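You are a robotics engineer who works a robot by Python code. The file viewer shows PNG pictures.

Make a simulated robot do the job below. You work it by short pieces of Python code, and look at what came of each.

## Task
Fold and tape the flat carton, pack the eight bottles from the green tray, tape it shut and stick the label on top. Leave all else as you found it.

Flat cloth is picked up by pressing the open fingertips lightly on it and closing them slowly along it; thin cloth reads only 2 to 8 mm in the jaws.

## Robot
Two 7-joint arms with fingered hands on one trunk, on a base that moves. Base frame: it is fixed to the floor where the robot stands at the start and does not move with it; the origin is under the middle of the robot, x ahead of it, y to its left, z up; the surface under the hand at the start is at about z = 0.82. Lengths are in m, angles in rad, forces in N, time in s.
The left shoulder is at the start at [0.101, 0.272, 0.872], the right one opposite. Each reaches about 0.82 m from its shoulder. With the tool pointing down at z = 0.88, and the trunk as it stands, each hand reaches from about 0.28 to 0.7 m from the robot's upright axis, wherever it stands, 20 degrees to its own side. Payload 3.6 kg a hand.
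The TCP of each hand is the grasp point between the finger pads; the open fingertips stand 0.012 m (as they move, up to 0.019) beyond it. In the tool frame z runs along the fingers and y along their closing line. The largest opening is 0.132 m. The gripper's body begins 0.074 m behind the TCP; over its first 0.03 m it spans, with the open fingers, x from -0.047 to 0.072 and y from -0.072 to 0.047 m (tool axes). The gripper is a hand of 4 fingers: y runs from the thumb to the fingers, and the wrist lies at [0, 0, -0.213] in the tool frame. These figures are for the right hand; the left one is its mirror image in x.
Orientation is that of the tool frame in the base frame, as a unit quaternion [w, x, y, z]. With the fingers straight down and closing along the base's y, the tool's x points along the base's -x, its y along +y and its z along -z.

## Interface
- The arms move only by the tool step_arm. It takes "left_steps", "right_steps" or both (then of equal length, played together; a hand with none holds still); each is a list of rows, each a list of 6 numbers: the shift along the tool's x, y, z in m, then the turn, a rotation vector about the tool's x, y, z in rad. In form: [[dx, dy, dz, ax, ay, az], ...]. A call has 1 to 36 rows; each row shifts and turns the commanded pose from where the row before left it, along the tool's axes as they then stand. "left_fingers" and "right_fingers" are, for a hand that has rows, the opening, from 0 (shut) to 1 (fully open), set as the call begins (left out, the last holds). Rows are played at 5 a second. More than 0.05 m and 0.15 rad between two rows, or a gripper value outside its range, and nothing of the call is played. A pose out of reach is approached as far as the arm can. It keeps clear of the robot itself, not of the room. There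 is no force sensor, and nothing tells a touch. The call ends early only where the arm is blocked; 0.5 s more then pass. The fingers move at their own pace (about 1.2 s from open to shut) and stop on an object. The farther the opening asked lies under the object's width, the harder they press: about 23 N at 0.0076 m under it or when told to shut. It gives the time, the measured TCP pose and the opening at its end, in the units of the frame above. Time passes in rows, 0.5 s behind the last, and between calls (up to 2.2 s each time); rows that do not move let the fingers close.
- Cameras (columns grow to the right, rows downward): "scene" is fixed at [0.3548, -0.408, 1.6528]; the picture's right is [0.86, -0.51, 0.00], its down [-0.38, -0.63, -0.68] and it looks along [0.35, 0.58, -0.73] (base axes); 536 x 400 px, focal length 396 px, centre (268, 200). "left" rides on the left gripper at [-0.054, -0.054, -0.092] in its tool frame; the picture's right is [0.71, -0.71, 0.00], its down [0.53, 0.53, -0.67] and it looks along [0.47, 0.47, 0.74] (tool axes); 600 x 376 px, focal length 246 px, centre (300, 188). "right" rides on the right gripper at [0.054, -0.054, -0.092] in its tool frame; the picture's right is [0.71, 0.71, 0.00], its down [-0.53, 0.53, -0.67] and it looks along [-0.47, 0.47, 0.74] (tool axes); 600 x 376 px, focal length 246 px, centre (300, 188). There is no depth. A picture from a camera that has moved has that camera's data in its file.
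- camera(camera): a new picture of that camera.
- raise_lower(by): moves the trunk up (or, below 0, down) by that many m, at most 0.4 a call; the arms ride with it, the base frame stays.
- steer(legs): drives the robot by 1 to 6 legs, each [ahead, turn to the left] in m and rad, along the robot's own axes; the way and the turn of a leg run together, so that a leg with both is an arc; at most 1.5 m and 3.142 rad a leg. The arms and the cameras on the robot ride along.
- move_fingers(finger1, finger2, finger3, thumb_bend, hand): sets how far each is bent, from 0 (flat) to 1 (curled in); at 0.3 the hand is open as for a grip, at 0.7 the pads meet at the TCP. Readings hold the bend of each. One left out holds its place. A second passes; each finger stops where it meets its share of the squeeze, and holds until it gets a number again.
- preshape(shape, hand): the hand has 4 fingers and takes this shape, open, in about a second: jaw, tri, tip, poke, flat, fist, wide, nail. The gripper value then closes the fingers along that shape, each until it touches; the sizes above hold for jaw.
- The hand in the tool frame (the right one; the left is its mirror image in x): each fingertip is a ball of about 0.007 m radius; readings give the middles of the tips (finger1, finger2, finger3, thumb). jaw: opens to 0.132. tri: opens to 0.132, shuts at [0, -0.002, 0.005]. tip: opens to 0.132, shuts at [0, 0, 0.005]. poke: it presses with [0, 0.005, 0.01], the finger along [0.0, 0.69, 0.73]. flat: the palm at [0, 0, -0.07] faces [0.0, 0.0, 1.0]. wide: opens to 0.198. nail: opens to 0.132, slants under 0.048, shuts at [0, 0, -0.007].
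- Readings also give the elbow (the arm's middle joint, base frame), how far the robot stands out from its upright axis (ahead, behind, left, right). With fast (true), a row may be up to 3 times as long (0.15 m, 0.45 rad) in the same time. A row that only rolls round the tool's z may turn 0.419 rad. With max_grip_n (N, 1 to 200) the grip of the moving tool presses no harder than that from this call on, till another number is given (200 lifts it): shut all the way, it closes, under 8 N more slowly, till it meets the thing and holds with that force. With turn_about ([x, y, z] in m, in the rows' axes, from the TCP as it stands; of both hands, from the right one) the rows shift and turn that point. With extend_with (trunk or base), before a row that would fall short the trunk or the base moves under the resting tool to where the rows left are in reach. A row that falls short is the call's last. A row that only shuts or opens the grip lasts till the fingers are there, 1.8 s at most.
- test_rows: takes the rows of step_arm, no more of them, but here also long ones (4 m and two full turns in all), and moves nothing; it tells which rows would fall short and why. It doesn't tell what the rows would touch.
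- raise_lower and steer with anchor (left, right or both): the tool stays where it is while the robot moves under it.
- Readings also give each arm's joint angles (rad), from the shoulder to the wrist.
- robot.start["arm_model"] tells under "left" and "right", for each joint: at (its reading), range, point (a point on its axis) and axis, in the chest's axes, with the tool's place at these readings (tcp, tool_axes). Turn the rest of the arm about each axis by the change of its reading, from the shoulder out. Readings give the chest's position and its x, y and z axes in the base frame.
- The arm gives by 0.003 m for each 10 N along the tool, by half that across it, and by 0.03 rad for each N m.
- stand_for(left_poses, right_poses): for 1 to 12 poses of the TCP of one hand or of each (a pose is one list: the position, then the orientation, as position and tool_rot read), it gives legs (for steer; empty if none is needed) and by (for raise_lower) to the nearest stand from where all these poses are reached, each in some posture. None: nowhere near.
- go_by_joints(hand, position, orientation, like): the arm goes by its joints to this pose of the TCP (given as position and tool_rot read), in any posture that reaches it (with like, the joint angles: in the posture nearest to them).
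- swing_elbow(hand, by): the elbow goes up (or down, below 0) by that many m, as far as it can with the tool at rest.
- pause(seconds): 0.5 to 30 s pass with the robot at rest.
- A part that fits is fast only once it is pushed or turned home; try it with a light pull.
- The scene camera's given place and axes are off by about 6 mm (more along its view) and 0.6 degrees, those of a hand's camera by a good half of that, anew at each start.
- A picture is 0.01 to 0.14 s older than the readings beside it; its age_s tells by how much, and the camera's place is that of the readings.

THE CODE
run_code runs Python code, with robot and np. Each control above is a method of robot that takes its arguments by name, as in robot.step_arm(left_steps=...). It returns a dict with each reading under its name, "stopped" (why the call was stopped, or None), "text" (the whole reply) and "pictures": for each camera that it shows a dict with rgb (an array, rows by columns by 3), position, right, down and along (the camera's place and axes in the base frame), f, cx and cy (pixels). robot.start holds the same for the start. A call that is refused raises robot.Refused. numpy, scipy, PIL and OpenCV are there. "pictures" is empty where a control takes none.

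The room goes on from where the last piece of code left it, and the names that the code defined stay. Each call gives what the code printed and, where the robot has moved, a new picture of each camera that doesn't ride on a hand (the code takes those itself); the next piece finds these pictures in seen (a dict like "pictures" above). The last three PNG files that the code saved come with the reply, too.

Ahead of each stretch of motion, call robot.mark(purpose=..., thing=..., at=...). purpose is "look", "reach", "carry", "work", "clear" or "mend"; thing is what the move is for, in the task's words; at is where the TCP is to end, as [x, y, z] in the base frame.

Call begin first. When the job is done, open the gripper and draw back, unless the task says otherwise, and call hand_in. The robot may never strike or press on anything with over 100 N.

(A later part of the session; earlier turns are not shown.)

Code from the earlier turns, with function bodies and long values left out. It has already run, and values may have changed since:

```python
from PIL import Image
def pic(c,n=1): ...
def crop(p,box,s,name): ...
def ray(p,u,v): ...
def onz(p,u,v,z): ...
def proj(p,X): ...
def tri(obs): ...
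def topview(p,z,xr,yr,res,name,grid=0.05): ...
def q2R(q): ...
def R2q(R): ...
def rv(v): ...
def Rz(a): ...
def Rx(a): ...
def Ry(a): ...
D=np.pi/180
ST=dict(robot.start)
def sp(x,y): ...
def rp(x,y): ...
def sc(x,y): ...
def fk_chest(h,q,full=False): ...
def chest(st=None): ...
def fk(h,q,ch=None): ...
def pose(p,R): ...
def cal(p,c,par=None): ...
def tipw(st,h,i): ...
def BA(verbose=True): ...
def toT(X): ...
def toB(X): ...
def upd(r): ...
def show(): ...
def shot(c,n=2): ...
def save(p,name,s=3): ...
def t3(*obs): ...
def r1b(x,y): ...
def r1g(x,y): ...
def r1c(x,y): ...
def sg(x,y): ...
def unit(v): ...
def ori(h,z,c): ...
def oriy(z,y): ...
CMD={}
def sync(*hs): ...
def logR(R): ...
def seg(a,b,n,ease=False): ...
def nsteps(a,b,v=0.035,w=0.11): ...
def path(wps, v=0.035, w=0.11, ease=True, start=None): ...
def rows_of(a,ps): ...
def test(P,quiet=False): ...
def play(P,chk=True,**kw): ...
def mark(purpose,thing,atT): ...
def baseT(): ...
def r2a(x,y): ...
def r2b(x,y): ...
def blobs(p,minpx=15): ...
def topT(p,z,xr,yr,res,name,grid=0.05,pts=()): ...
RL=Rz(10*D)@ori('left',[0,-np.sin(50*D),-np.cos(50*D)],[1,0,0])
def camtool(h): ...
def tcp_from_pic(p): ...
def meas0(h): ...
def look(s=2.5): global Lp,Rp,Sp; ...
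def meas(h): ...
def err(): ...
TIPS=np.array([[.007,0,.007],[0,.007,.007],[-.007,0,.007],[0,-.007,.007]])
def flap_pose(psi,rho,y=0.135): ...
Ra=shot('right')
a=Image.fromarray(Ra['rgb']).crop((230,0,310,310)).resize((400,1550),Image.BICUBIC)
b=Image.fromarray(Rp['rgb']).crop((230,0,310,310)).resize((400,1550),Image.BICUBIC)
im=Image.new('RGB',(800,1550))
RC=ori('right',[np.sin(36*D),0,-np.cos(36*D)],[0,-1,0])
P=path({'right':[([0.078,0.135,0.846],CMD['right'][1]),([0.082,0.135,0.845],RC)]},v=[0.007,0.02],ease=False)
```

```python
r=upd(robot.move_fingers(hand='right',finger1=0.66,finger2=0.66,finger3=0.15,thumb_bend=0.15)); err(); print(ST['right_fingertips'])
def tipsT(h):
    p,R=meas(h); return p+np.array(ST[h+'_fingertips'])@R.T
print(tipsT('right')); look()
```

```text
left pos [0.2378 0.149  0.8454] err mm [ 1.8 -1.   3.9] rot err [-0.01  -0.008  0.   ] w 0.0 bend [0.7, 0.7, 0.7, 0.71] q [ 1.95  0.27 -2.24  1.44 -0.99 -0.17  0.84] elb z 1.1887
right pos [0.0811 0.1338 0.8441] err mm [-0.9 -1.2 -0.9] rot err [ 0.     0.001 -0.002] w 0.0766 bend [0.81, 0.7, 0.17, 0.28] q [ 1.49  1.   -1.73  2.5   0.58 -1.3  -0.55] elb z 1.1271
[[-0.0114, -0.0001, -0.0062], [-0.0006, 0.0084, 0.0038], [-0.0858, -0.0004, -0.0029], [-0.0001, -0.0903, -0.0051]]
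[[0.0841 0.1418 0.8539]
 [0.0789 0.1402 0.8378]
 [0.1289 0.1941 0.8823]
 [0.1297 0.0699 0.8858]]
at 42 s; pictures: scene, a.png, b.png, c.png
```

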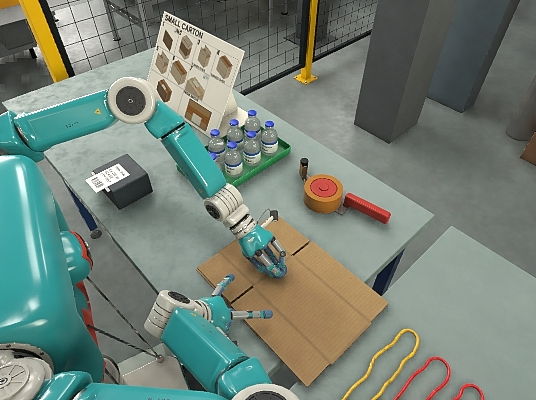

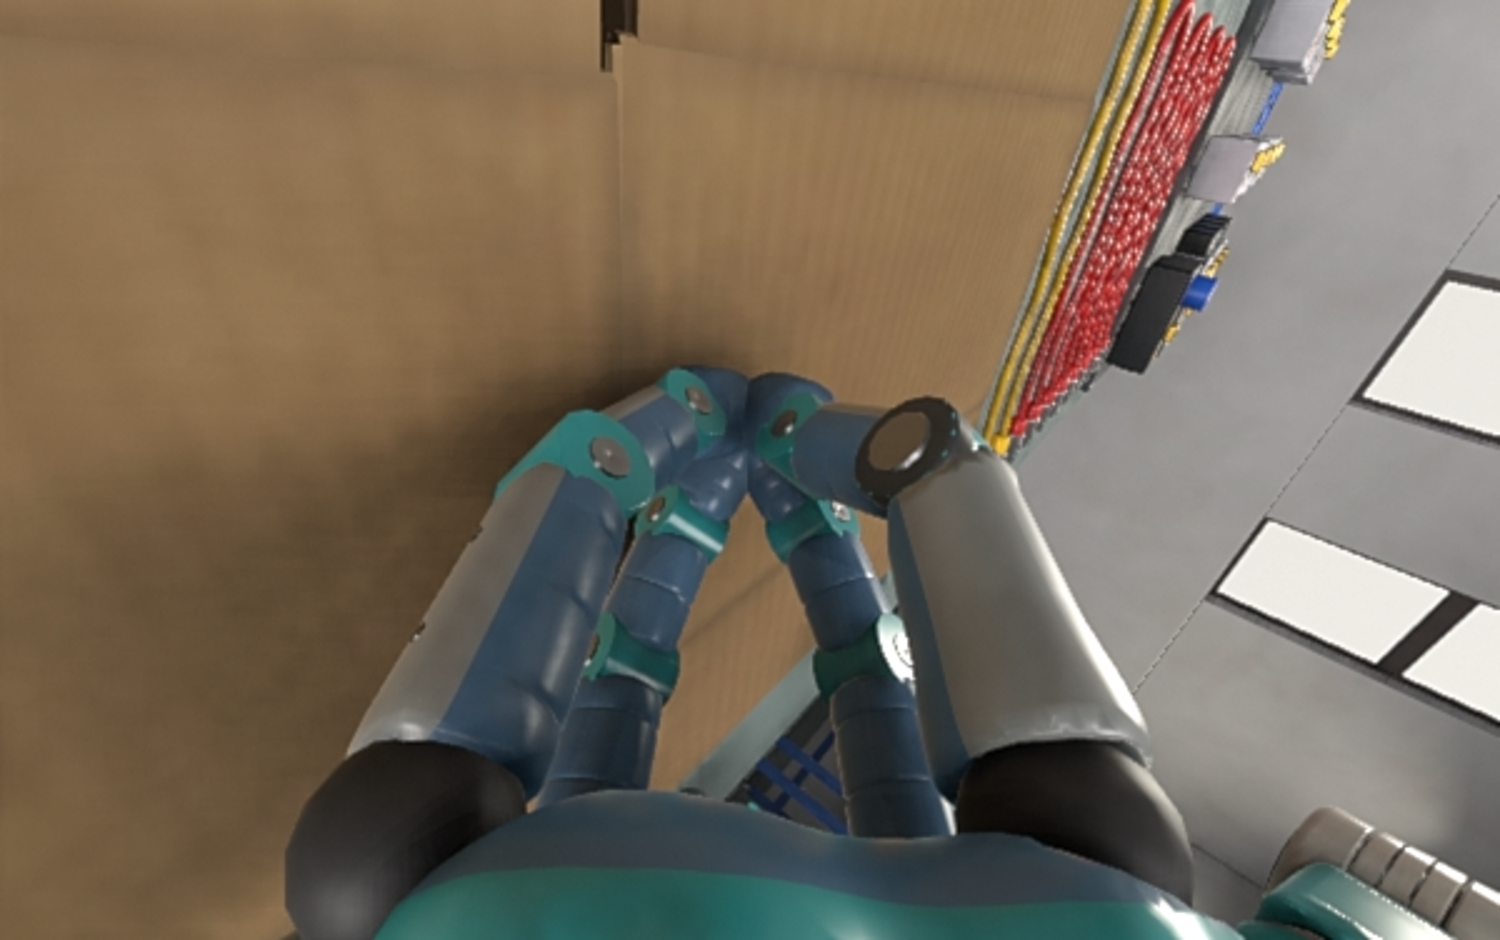

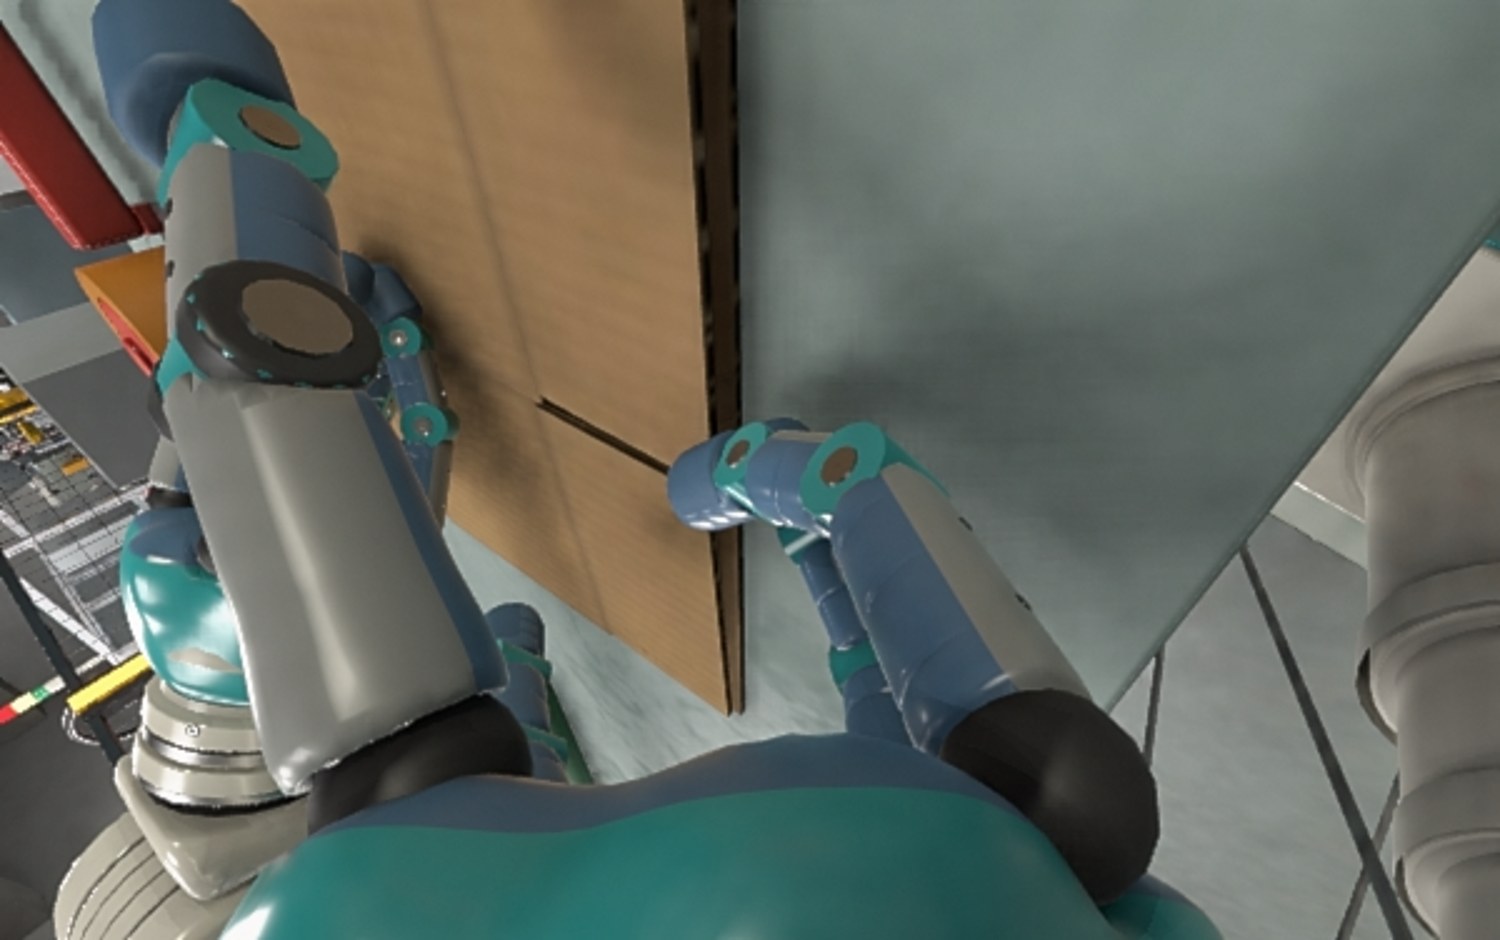

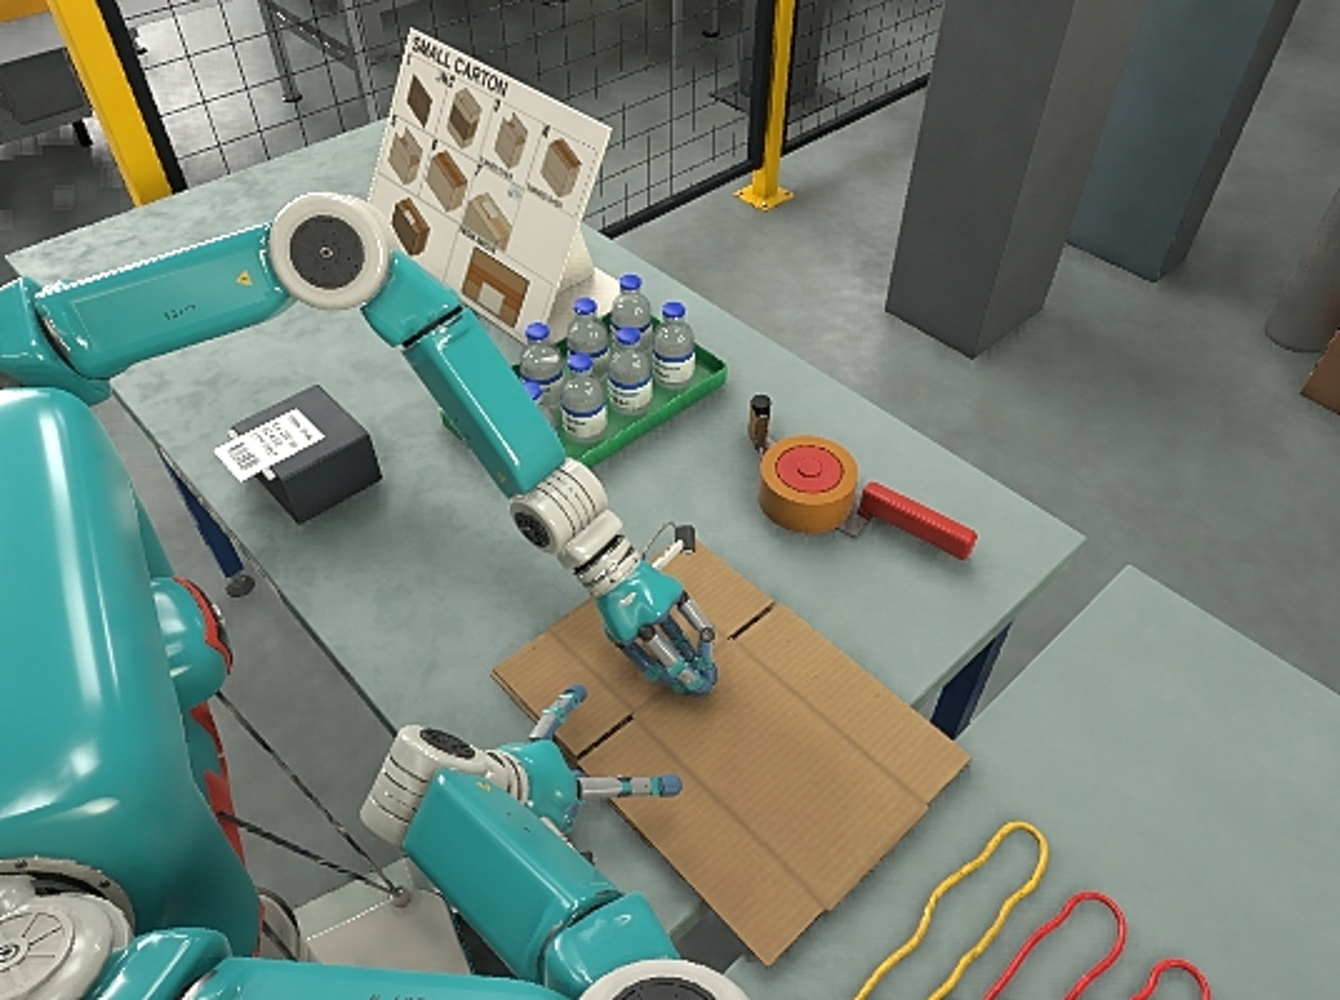

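```python
r=upd(robot.move_fingers(hand='right',finger1=0.6,finger2=0.6)); err(); print(ST['right_fingertips'])
print(tipsT('right')); look()
print(toT(onz(Rp,690/2.5,40/2.5,0.8315)),toT(onz(Rp,704/2.5,330/2.5,0.8315)),toT(onz(Rp,738/2.5,40/2.5,0.820)),toT(onz(Rp,541/2.5,401/2.5,0.8315)))
```

```text
left pos [0.2378 0.149  0.8454] err mm [ 1.8 -1.   3.9] rot err [-0.01  -0.008  0.   ] w 0.0 bend [0.7, 0.7, 0.7, 0.71] q [ 1.95  0.27 -2.24  1.44 -0.99 -0.17  0.84] elb z 1.1887
right pos [0.0811 0.1338 0.8441] err mm [-0.9 -1.2 -0.9] rot err [ 0.     0.001 -0.002] w 0.0778 bend [0.63, 0.6, 0.15, 0.28] q [ 1.49  1.   -1.73  2.5   0.58 -1.3  -0.55] elb z 1.1271
[[0.0192, 0.0004, 0.0043], [0.0001, 0.023, 0.0048], [-0.0866, -0.0006, -0.0024], [-0.0001, -0.0903, -0.0051]]
[[0.0724 0.1205 0.8325]
 [0.0708 0.15   0.8307]
 [0.1298 0.1945 0.8823]
 [0.1297 0.0699 0.8858]]
[0.1001 0.0725 0.8315] [0.1008 0.1221 0.8315] [0.0995 0.0736 0.82  ] [0.168  0.1677 0.8315]
at 43 s; pictures: scene, a.png, b.png, c.png
```

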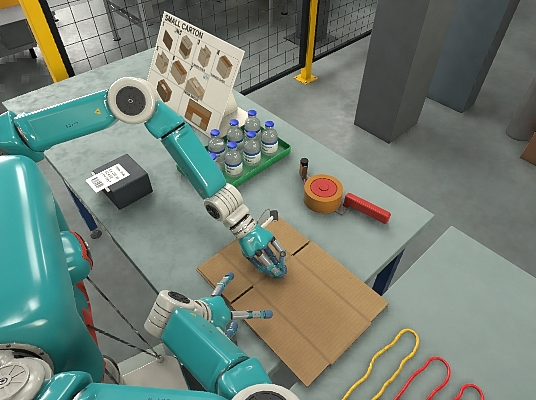

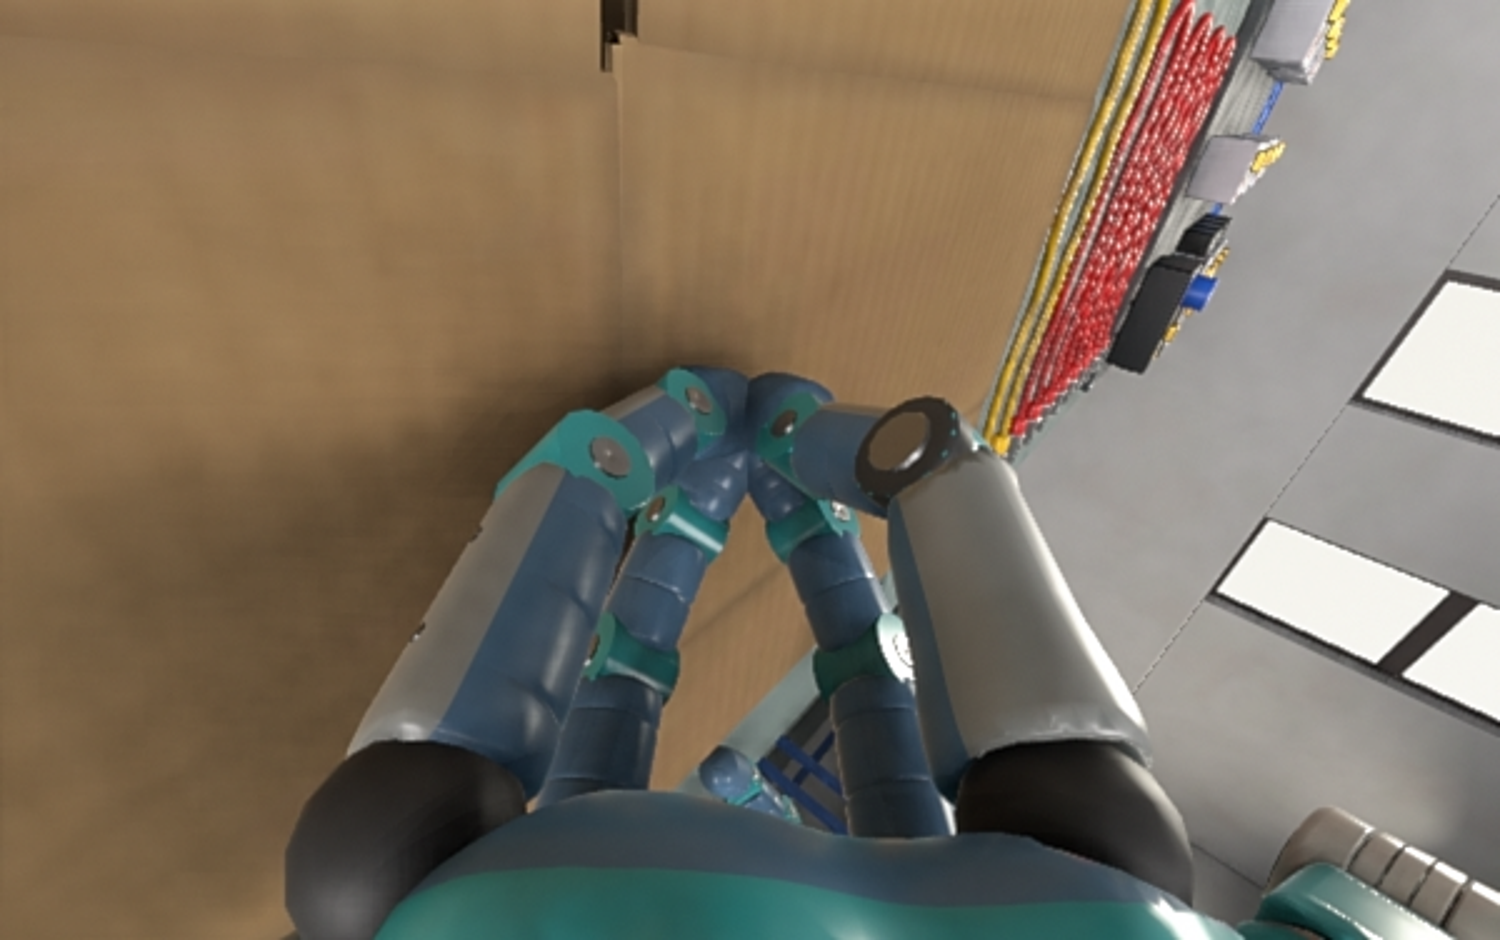

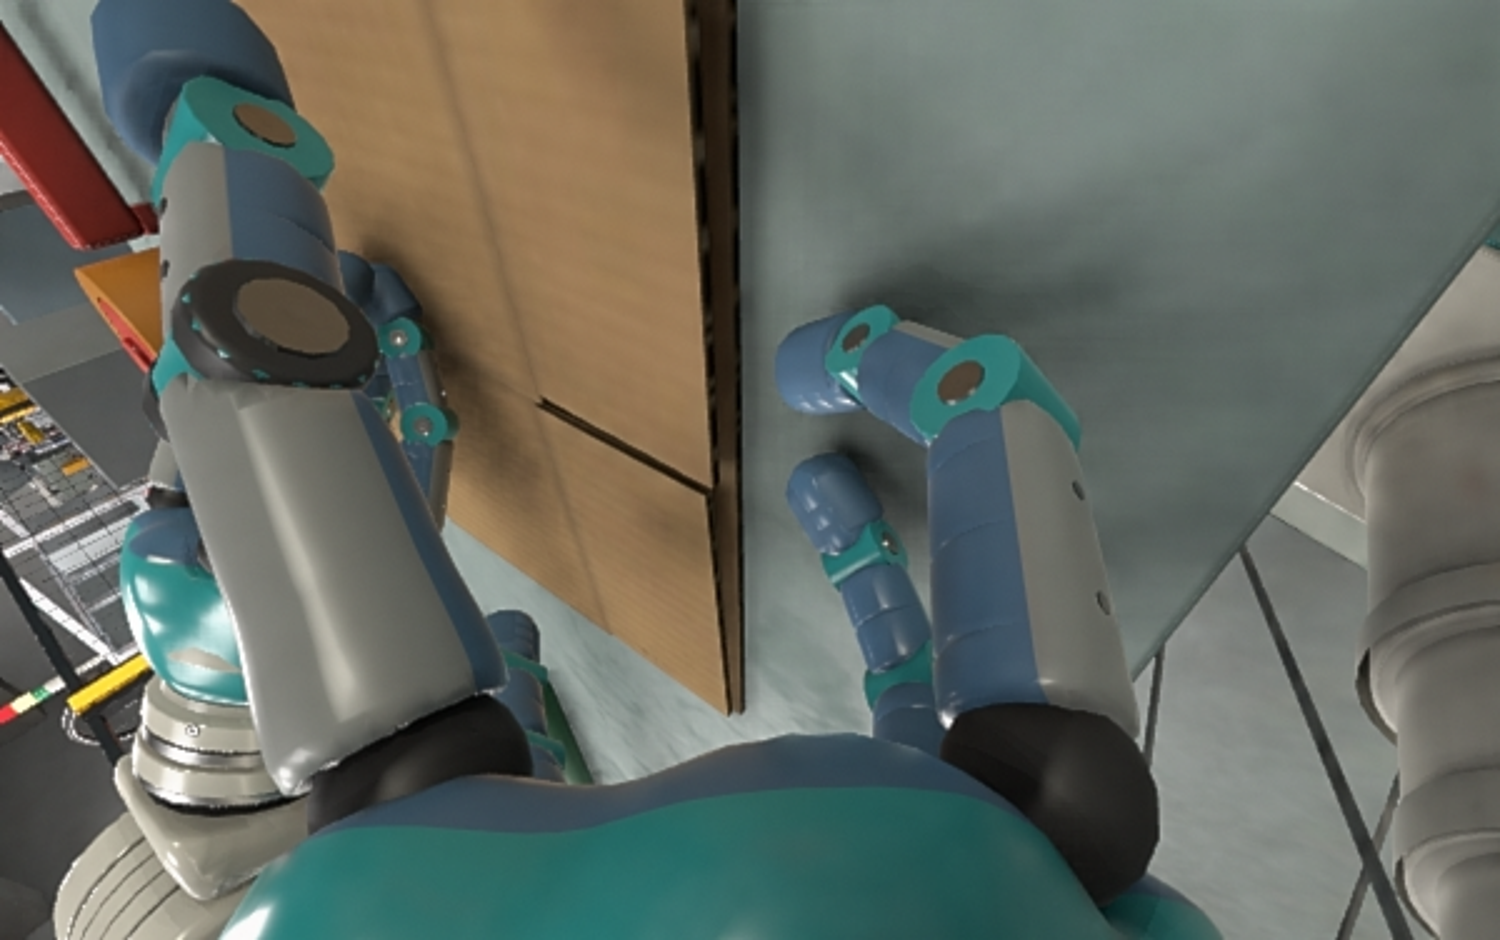

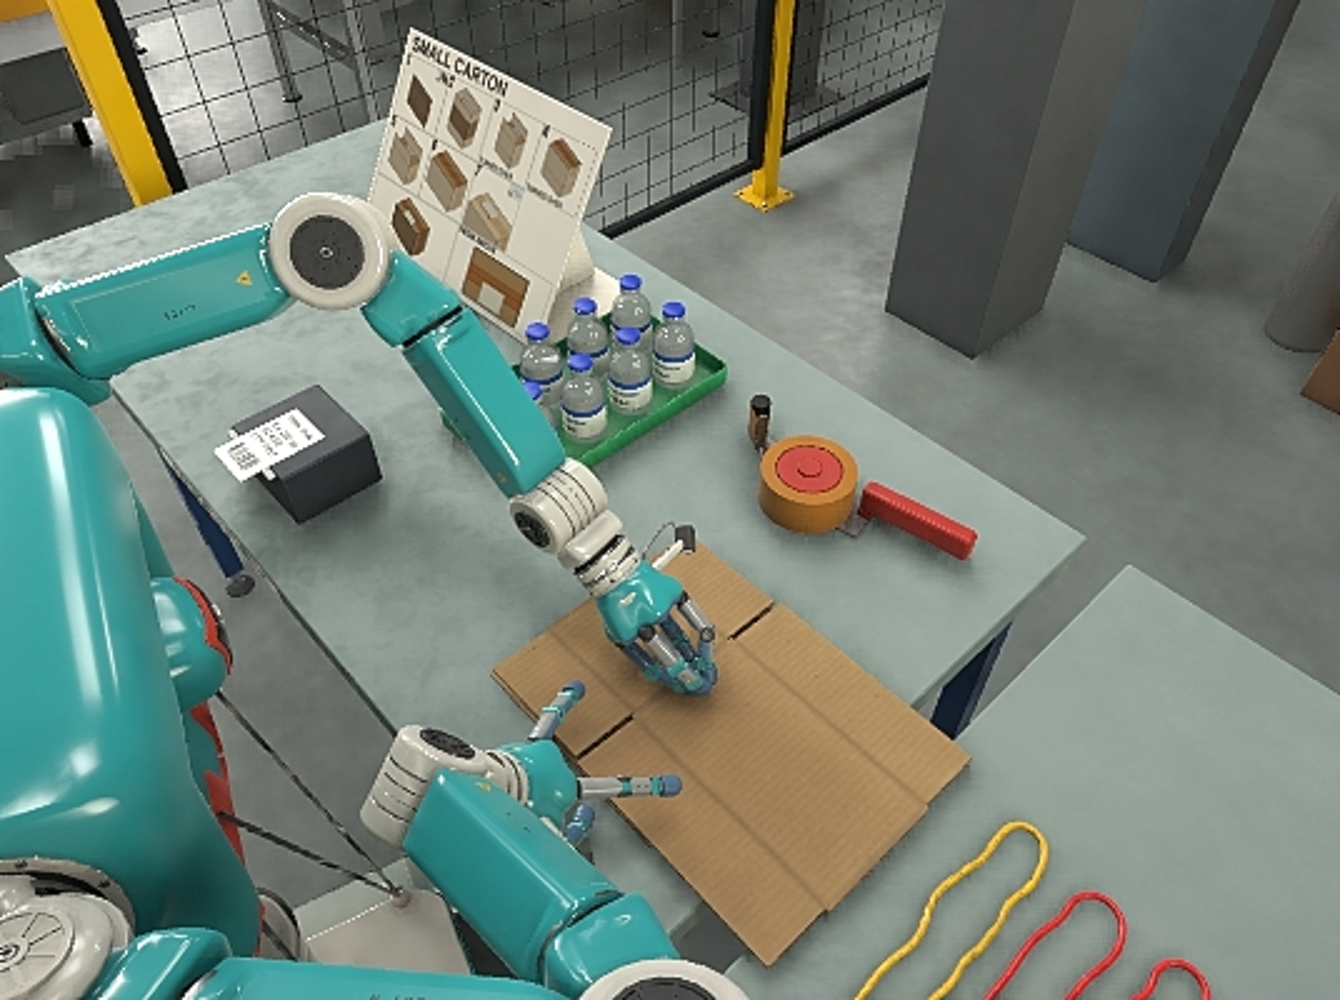

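```python
mark('work','flat carton',[0.112,0.13,0.852])
P=path({'right':[([0.098,0.13,0.8418],RC),([0.109,0.13,0.8418],RC),([0.1105,0.13,0.852],RC)]},v=[0.008,0.004,0.004],ease=False)
play(P); err(); print(tipsT('right')); look()
```

```text
left pos [0.2381 0.1489 0.8454] err mm [ 2.1 -1.1  3.9] rot err [-0.009 -0.01   0.001] w 0.0 bend [0.7, 0.7, 0.7, 0.71] q [ 1.95  0.27 -2.24  1.44 -0.99 -0.17  0.84] elb z 1.1864
right pos [0.1061 0.1297 0.8494] err mm [-4.4 -0.3 -2.6] rot err [-0.001  0.011 -0.002] w 0.0784 bend [0.6, 0.61, 0.15, 0.3] q [ 1.52  1.01 -1.71  2.42  0.65 -1.22 -0.62] elb z 1.1379
[[0.0952 0.1125 0.8364]
 [0.0958 0.1456 0.836 ]
 [0.1551 0.1904 0.8871]
 [0.1556 0.0663 0.8902]]
at 46 s; pictures: scene, a.png, b.png, c.png
```

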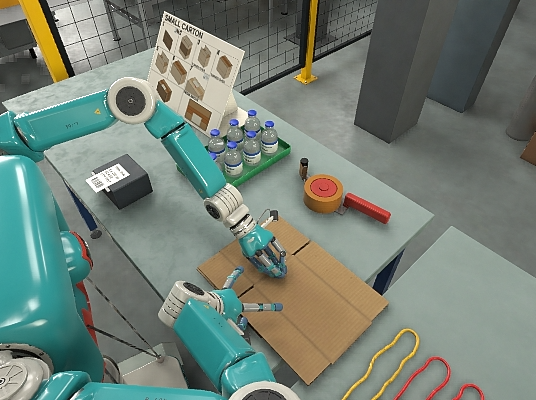

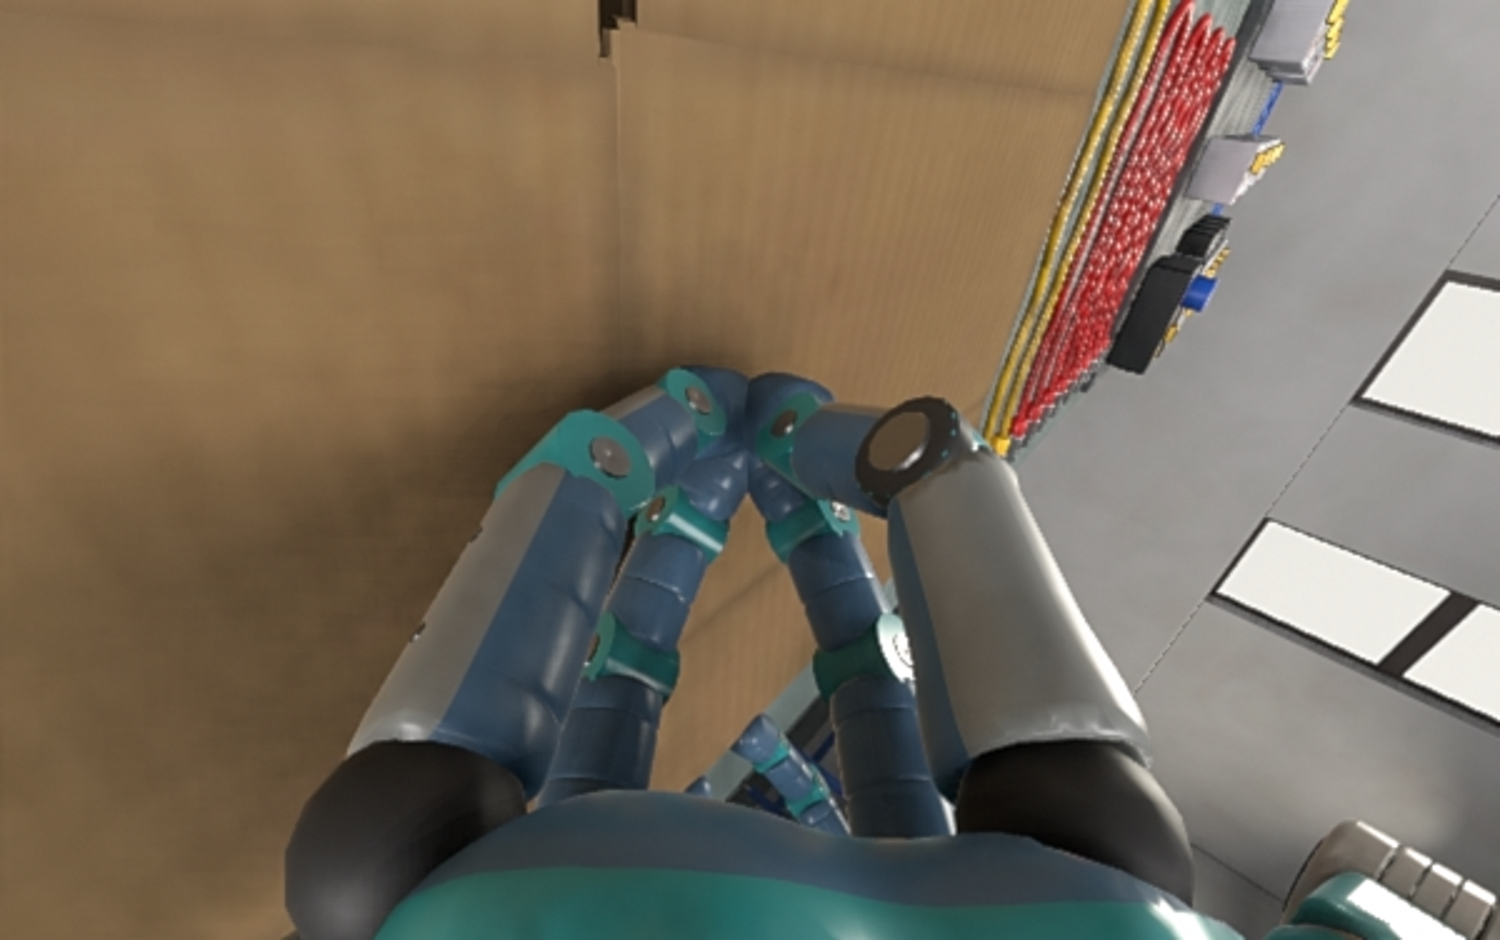

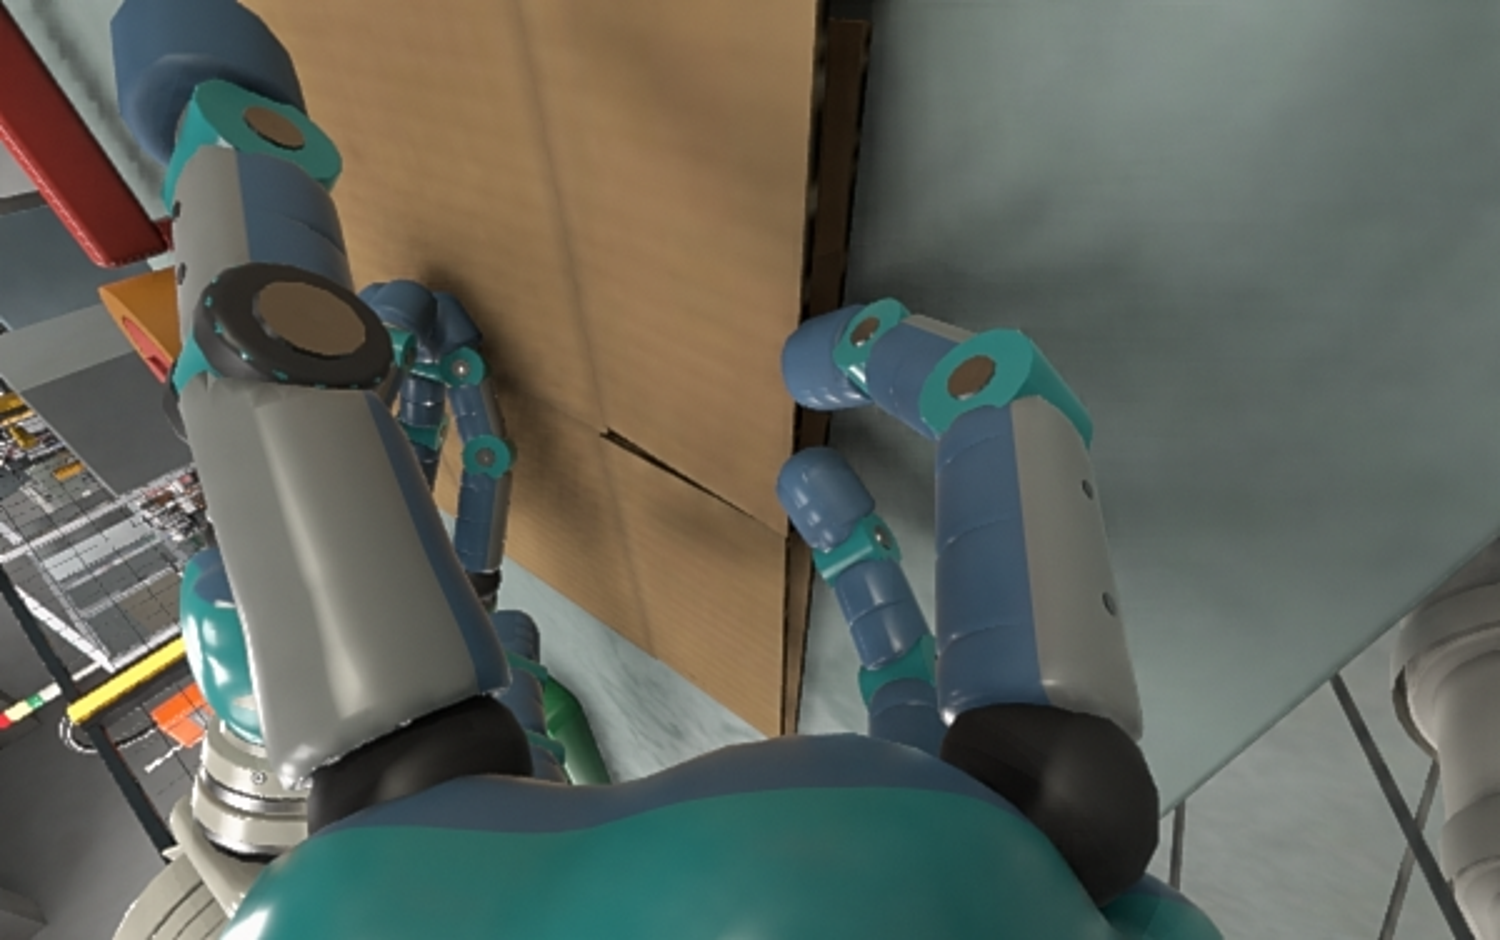

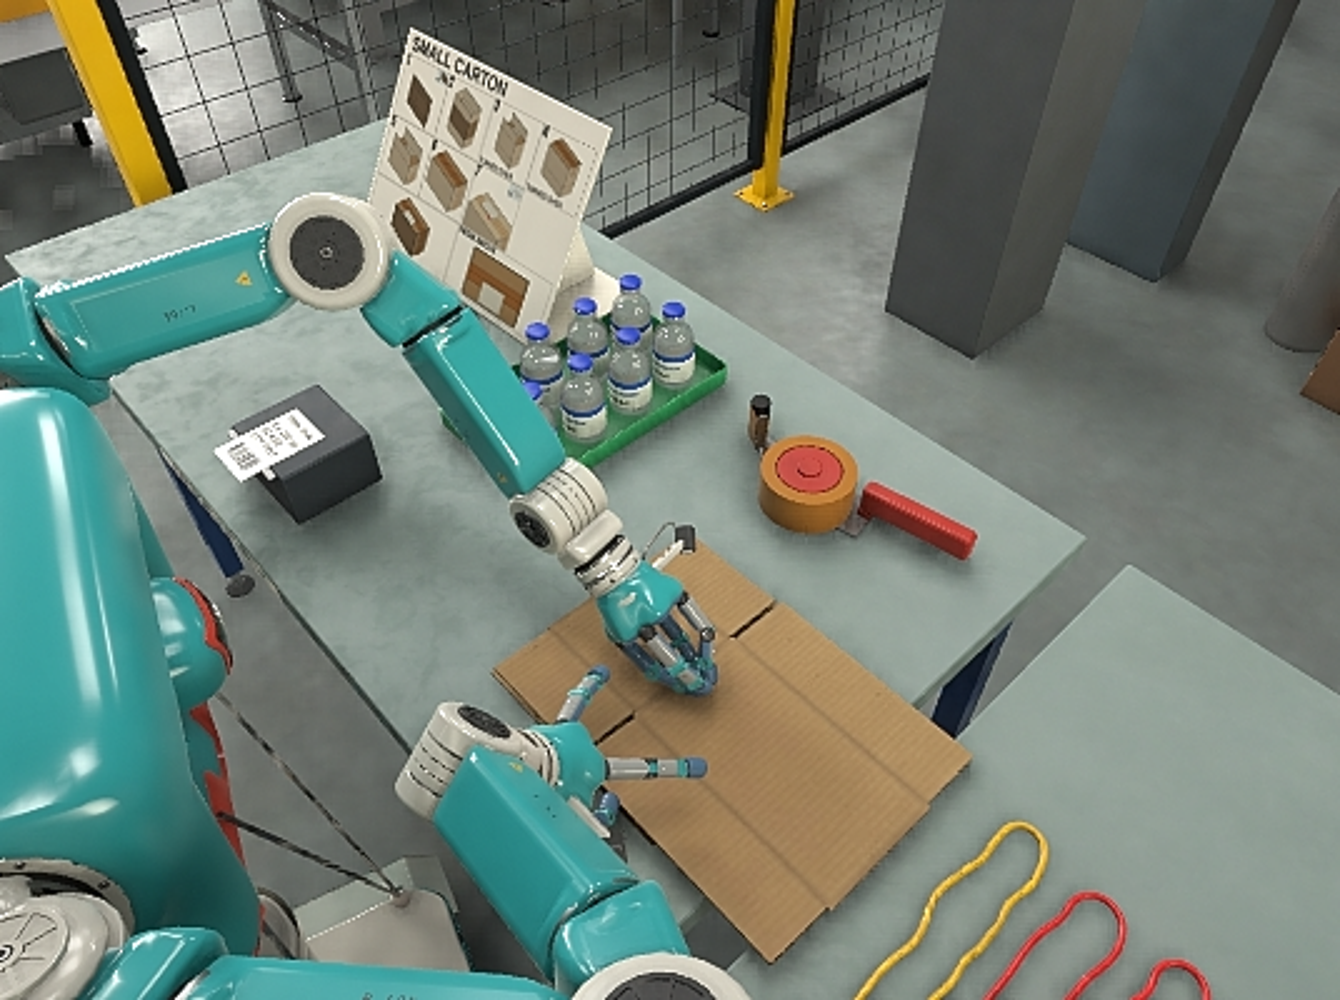

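```python
for z in [0.8315,0.836,0.840,0.844]: print(z,toT(onz(Rp,815/2.5,30/2.5,z)),toT(onz(Rp,801/2.5,300/2.5,z)),toT(onz(Rp,787/2.5,535/2.5,z)))
print(toT(onz(Rp,869/2.5,40/2.5,0.820)),toT(onz(Rp,603/2.5,432/2.5,0.8315)),toT(onz(Rp,784/2.5,560/2.5,0.831)))
print(t3((Rp,787/2.5,535/2.5),(Sp,768/2.5,962/2.5))) if False else None
print(toT(onz(Sp,770/2.5,962/2.5,0.832)),toT(onz(Sp,770/2.5,962/2.5,0.84)),toT(onz(Sp,973/2.5,760/2.5,0.832)))
crop(Rp,(280,0,380,300),5,'a.png'); crop(Sp,(230,270,390,400),9,'b.png')
```

```text
0.8315 [0.105  0.0659 0.8315] [0.1049 0.1067 0.8315] [0.1052 0.171  0.8315]
0.836 [0.1024 0.0653 0.836 ] [0.1023 0.1041 0.836 ] [0.1026 0.1653 0.836 ]
0.84 [0.1    0.0649 0.84  ] [0.0999 0.1018 0.84  ] [0.1002 0.1602 0.84  ]
0.844 [0.0977 0.0644 0.844 ] [0.0976 0.0996 0.844 ] [0.0978 0.1551 0.844 ]
[0.1022 0.068  0.82  ] [0.1702 0.1671 0.8315] [0.106  0.1819 0.831 ]
[ 0.1039 -0.0711  0.832 ] [ 0.1016 -0.0725  0.84  ] [ 0.3677 -0.0758  0.832 ]
at 46 s; pictures: a.png, b.png
```

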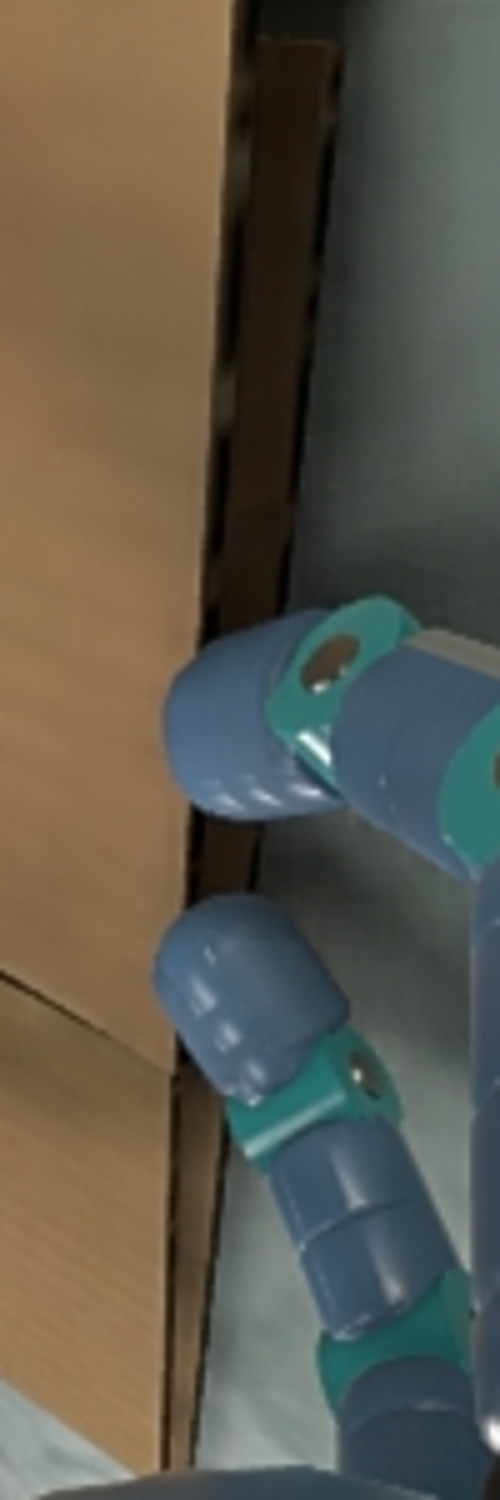

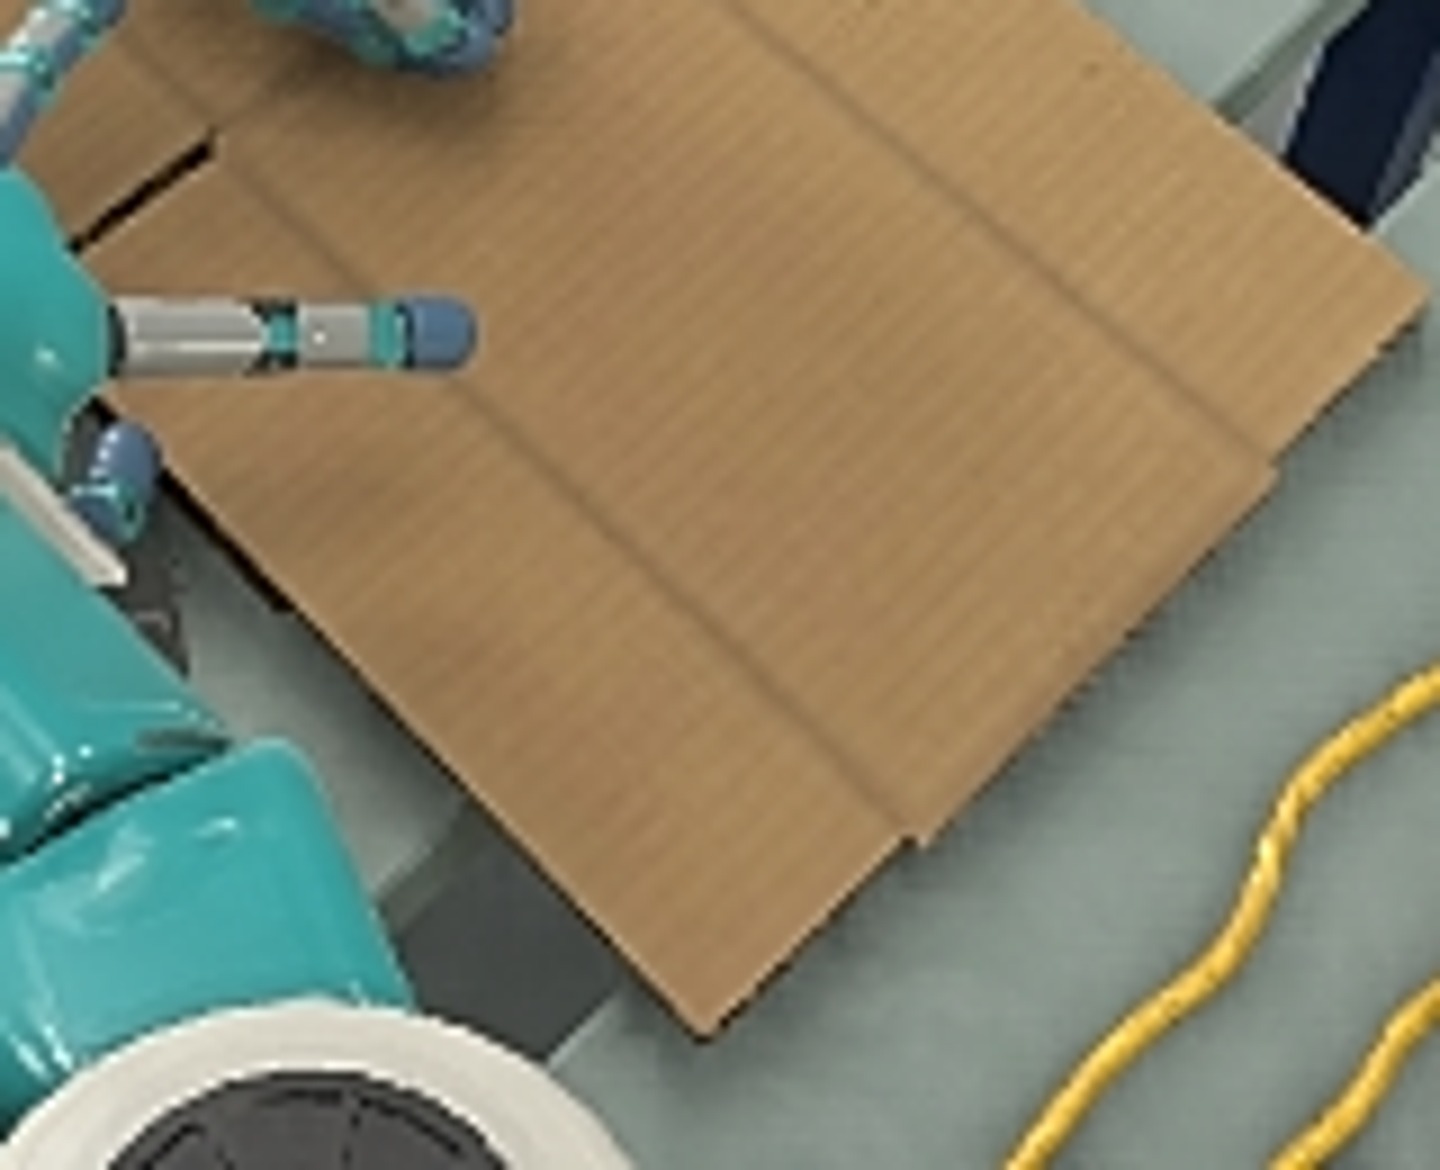

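```python
def about(P0,c,R): 
    c=np.asarray(c,float); return (c+R@(P0[0]-c),R@P0[1])
P0=CMD['right']; c2=P0[0]+P0[1]@np.array(ST['right_fingertips'][1]); 
def f1(P): return P[0]+P[1]@np.array(ST['right_fingertips'][0])-np.array([0.0044,0.0003,0.0026])
Pa=about(P0,c2,Rz(-3.5*D)); Pb=about(P0,c2,Rz(-3.5*D)@Rx(15*D)); Pc=about(P0,c2,Rz(6*D)@Rx(15*D))
print(f1(P0),f1(Pa),f1(Pb),f1(Pc))
mark('work','flat carton',Pc[0])
P=path({'right':[Pa,Pb,Pc]},w=0.06,ease=False)
play(P); err(); print(tipsT('right')); look(); crop(Rp,(230,60,400,260),7,'a.png')
```

```text
[0.0954 0.1125 0.8362] [0.0933 0.1126 0.8362] [0.0934 0.1136 0.8276] [0.0987 0.1137 0.8276]
left pos [0.2381 0.1489 0.8454] err mm [ 2.1 -1.1  3.9] rot err [-0.009 -0.01   0.001] w 0.0 bend [0.7, 0.7, 0.7, 0.71] q [ 1.95  0.27 -2.24  1.44 -0.99 -0.17  0.84] elb z 1.1864
right pos [0.1081 0.1266 0.8463] err mm [-4.3 -1.6 -1.1] rot err [ 0.002  0.01  -0.007] w 0.078 bend [0.6, 0.62, 0.15, 0.2] q [ 1.43  1.21 -1.7   2.38  0.63 -0.79 -0.72] elb z 1.1339
[[0.0986 0.1124 0.8291]
 [0.0983 0.1435 0.8375]
 [0.1521 0.1798 0.8986]
 [0.1643 0.0598 0.869 ]]
at 48 s; pictures: scene, b.png, c.png, a.png
```

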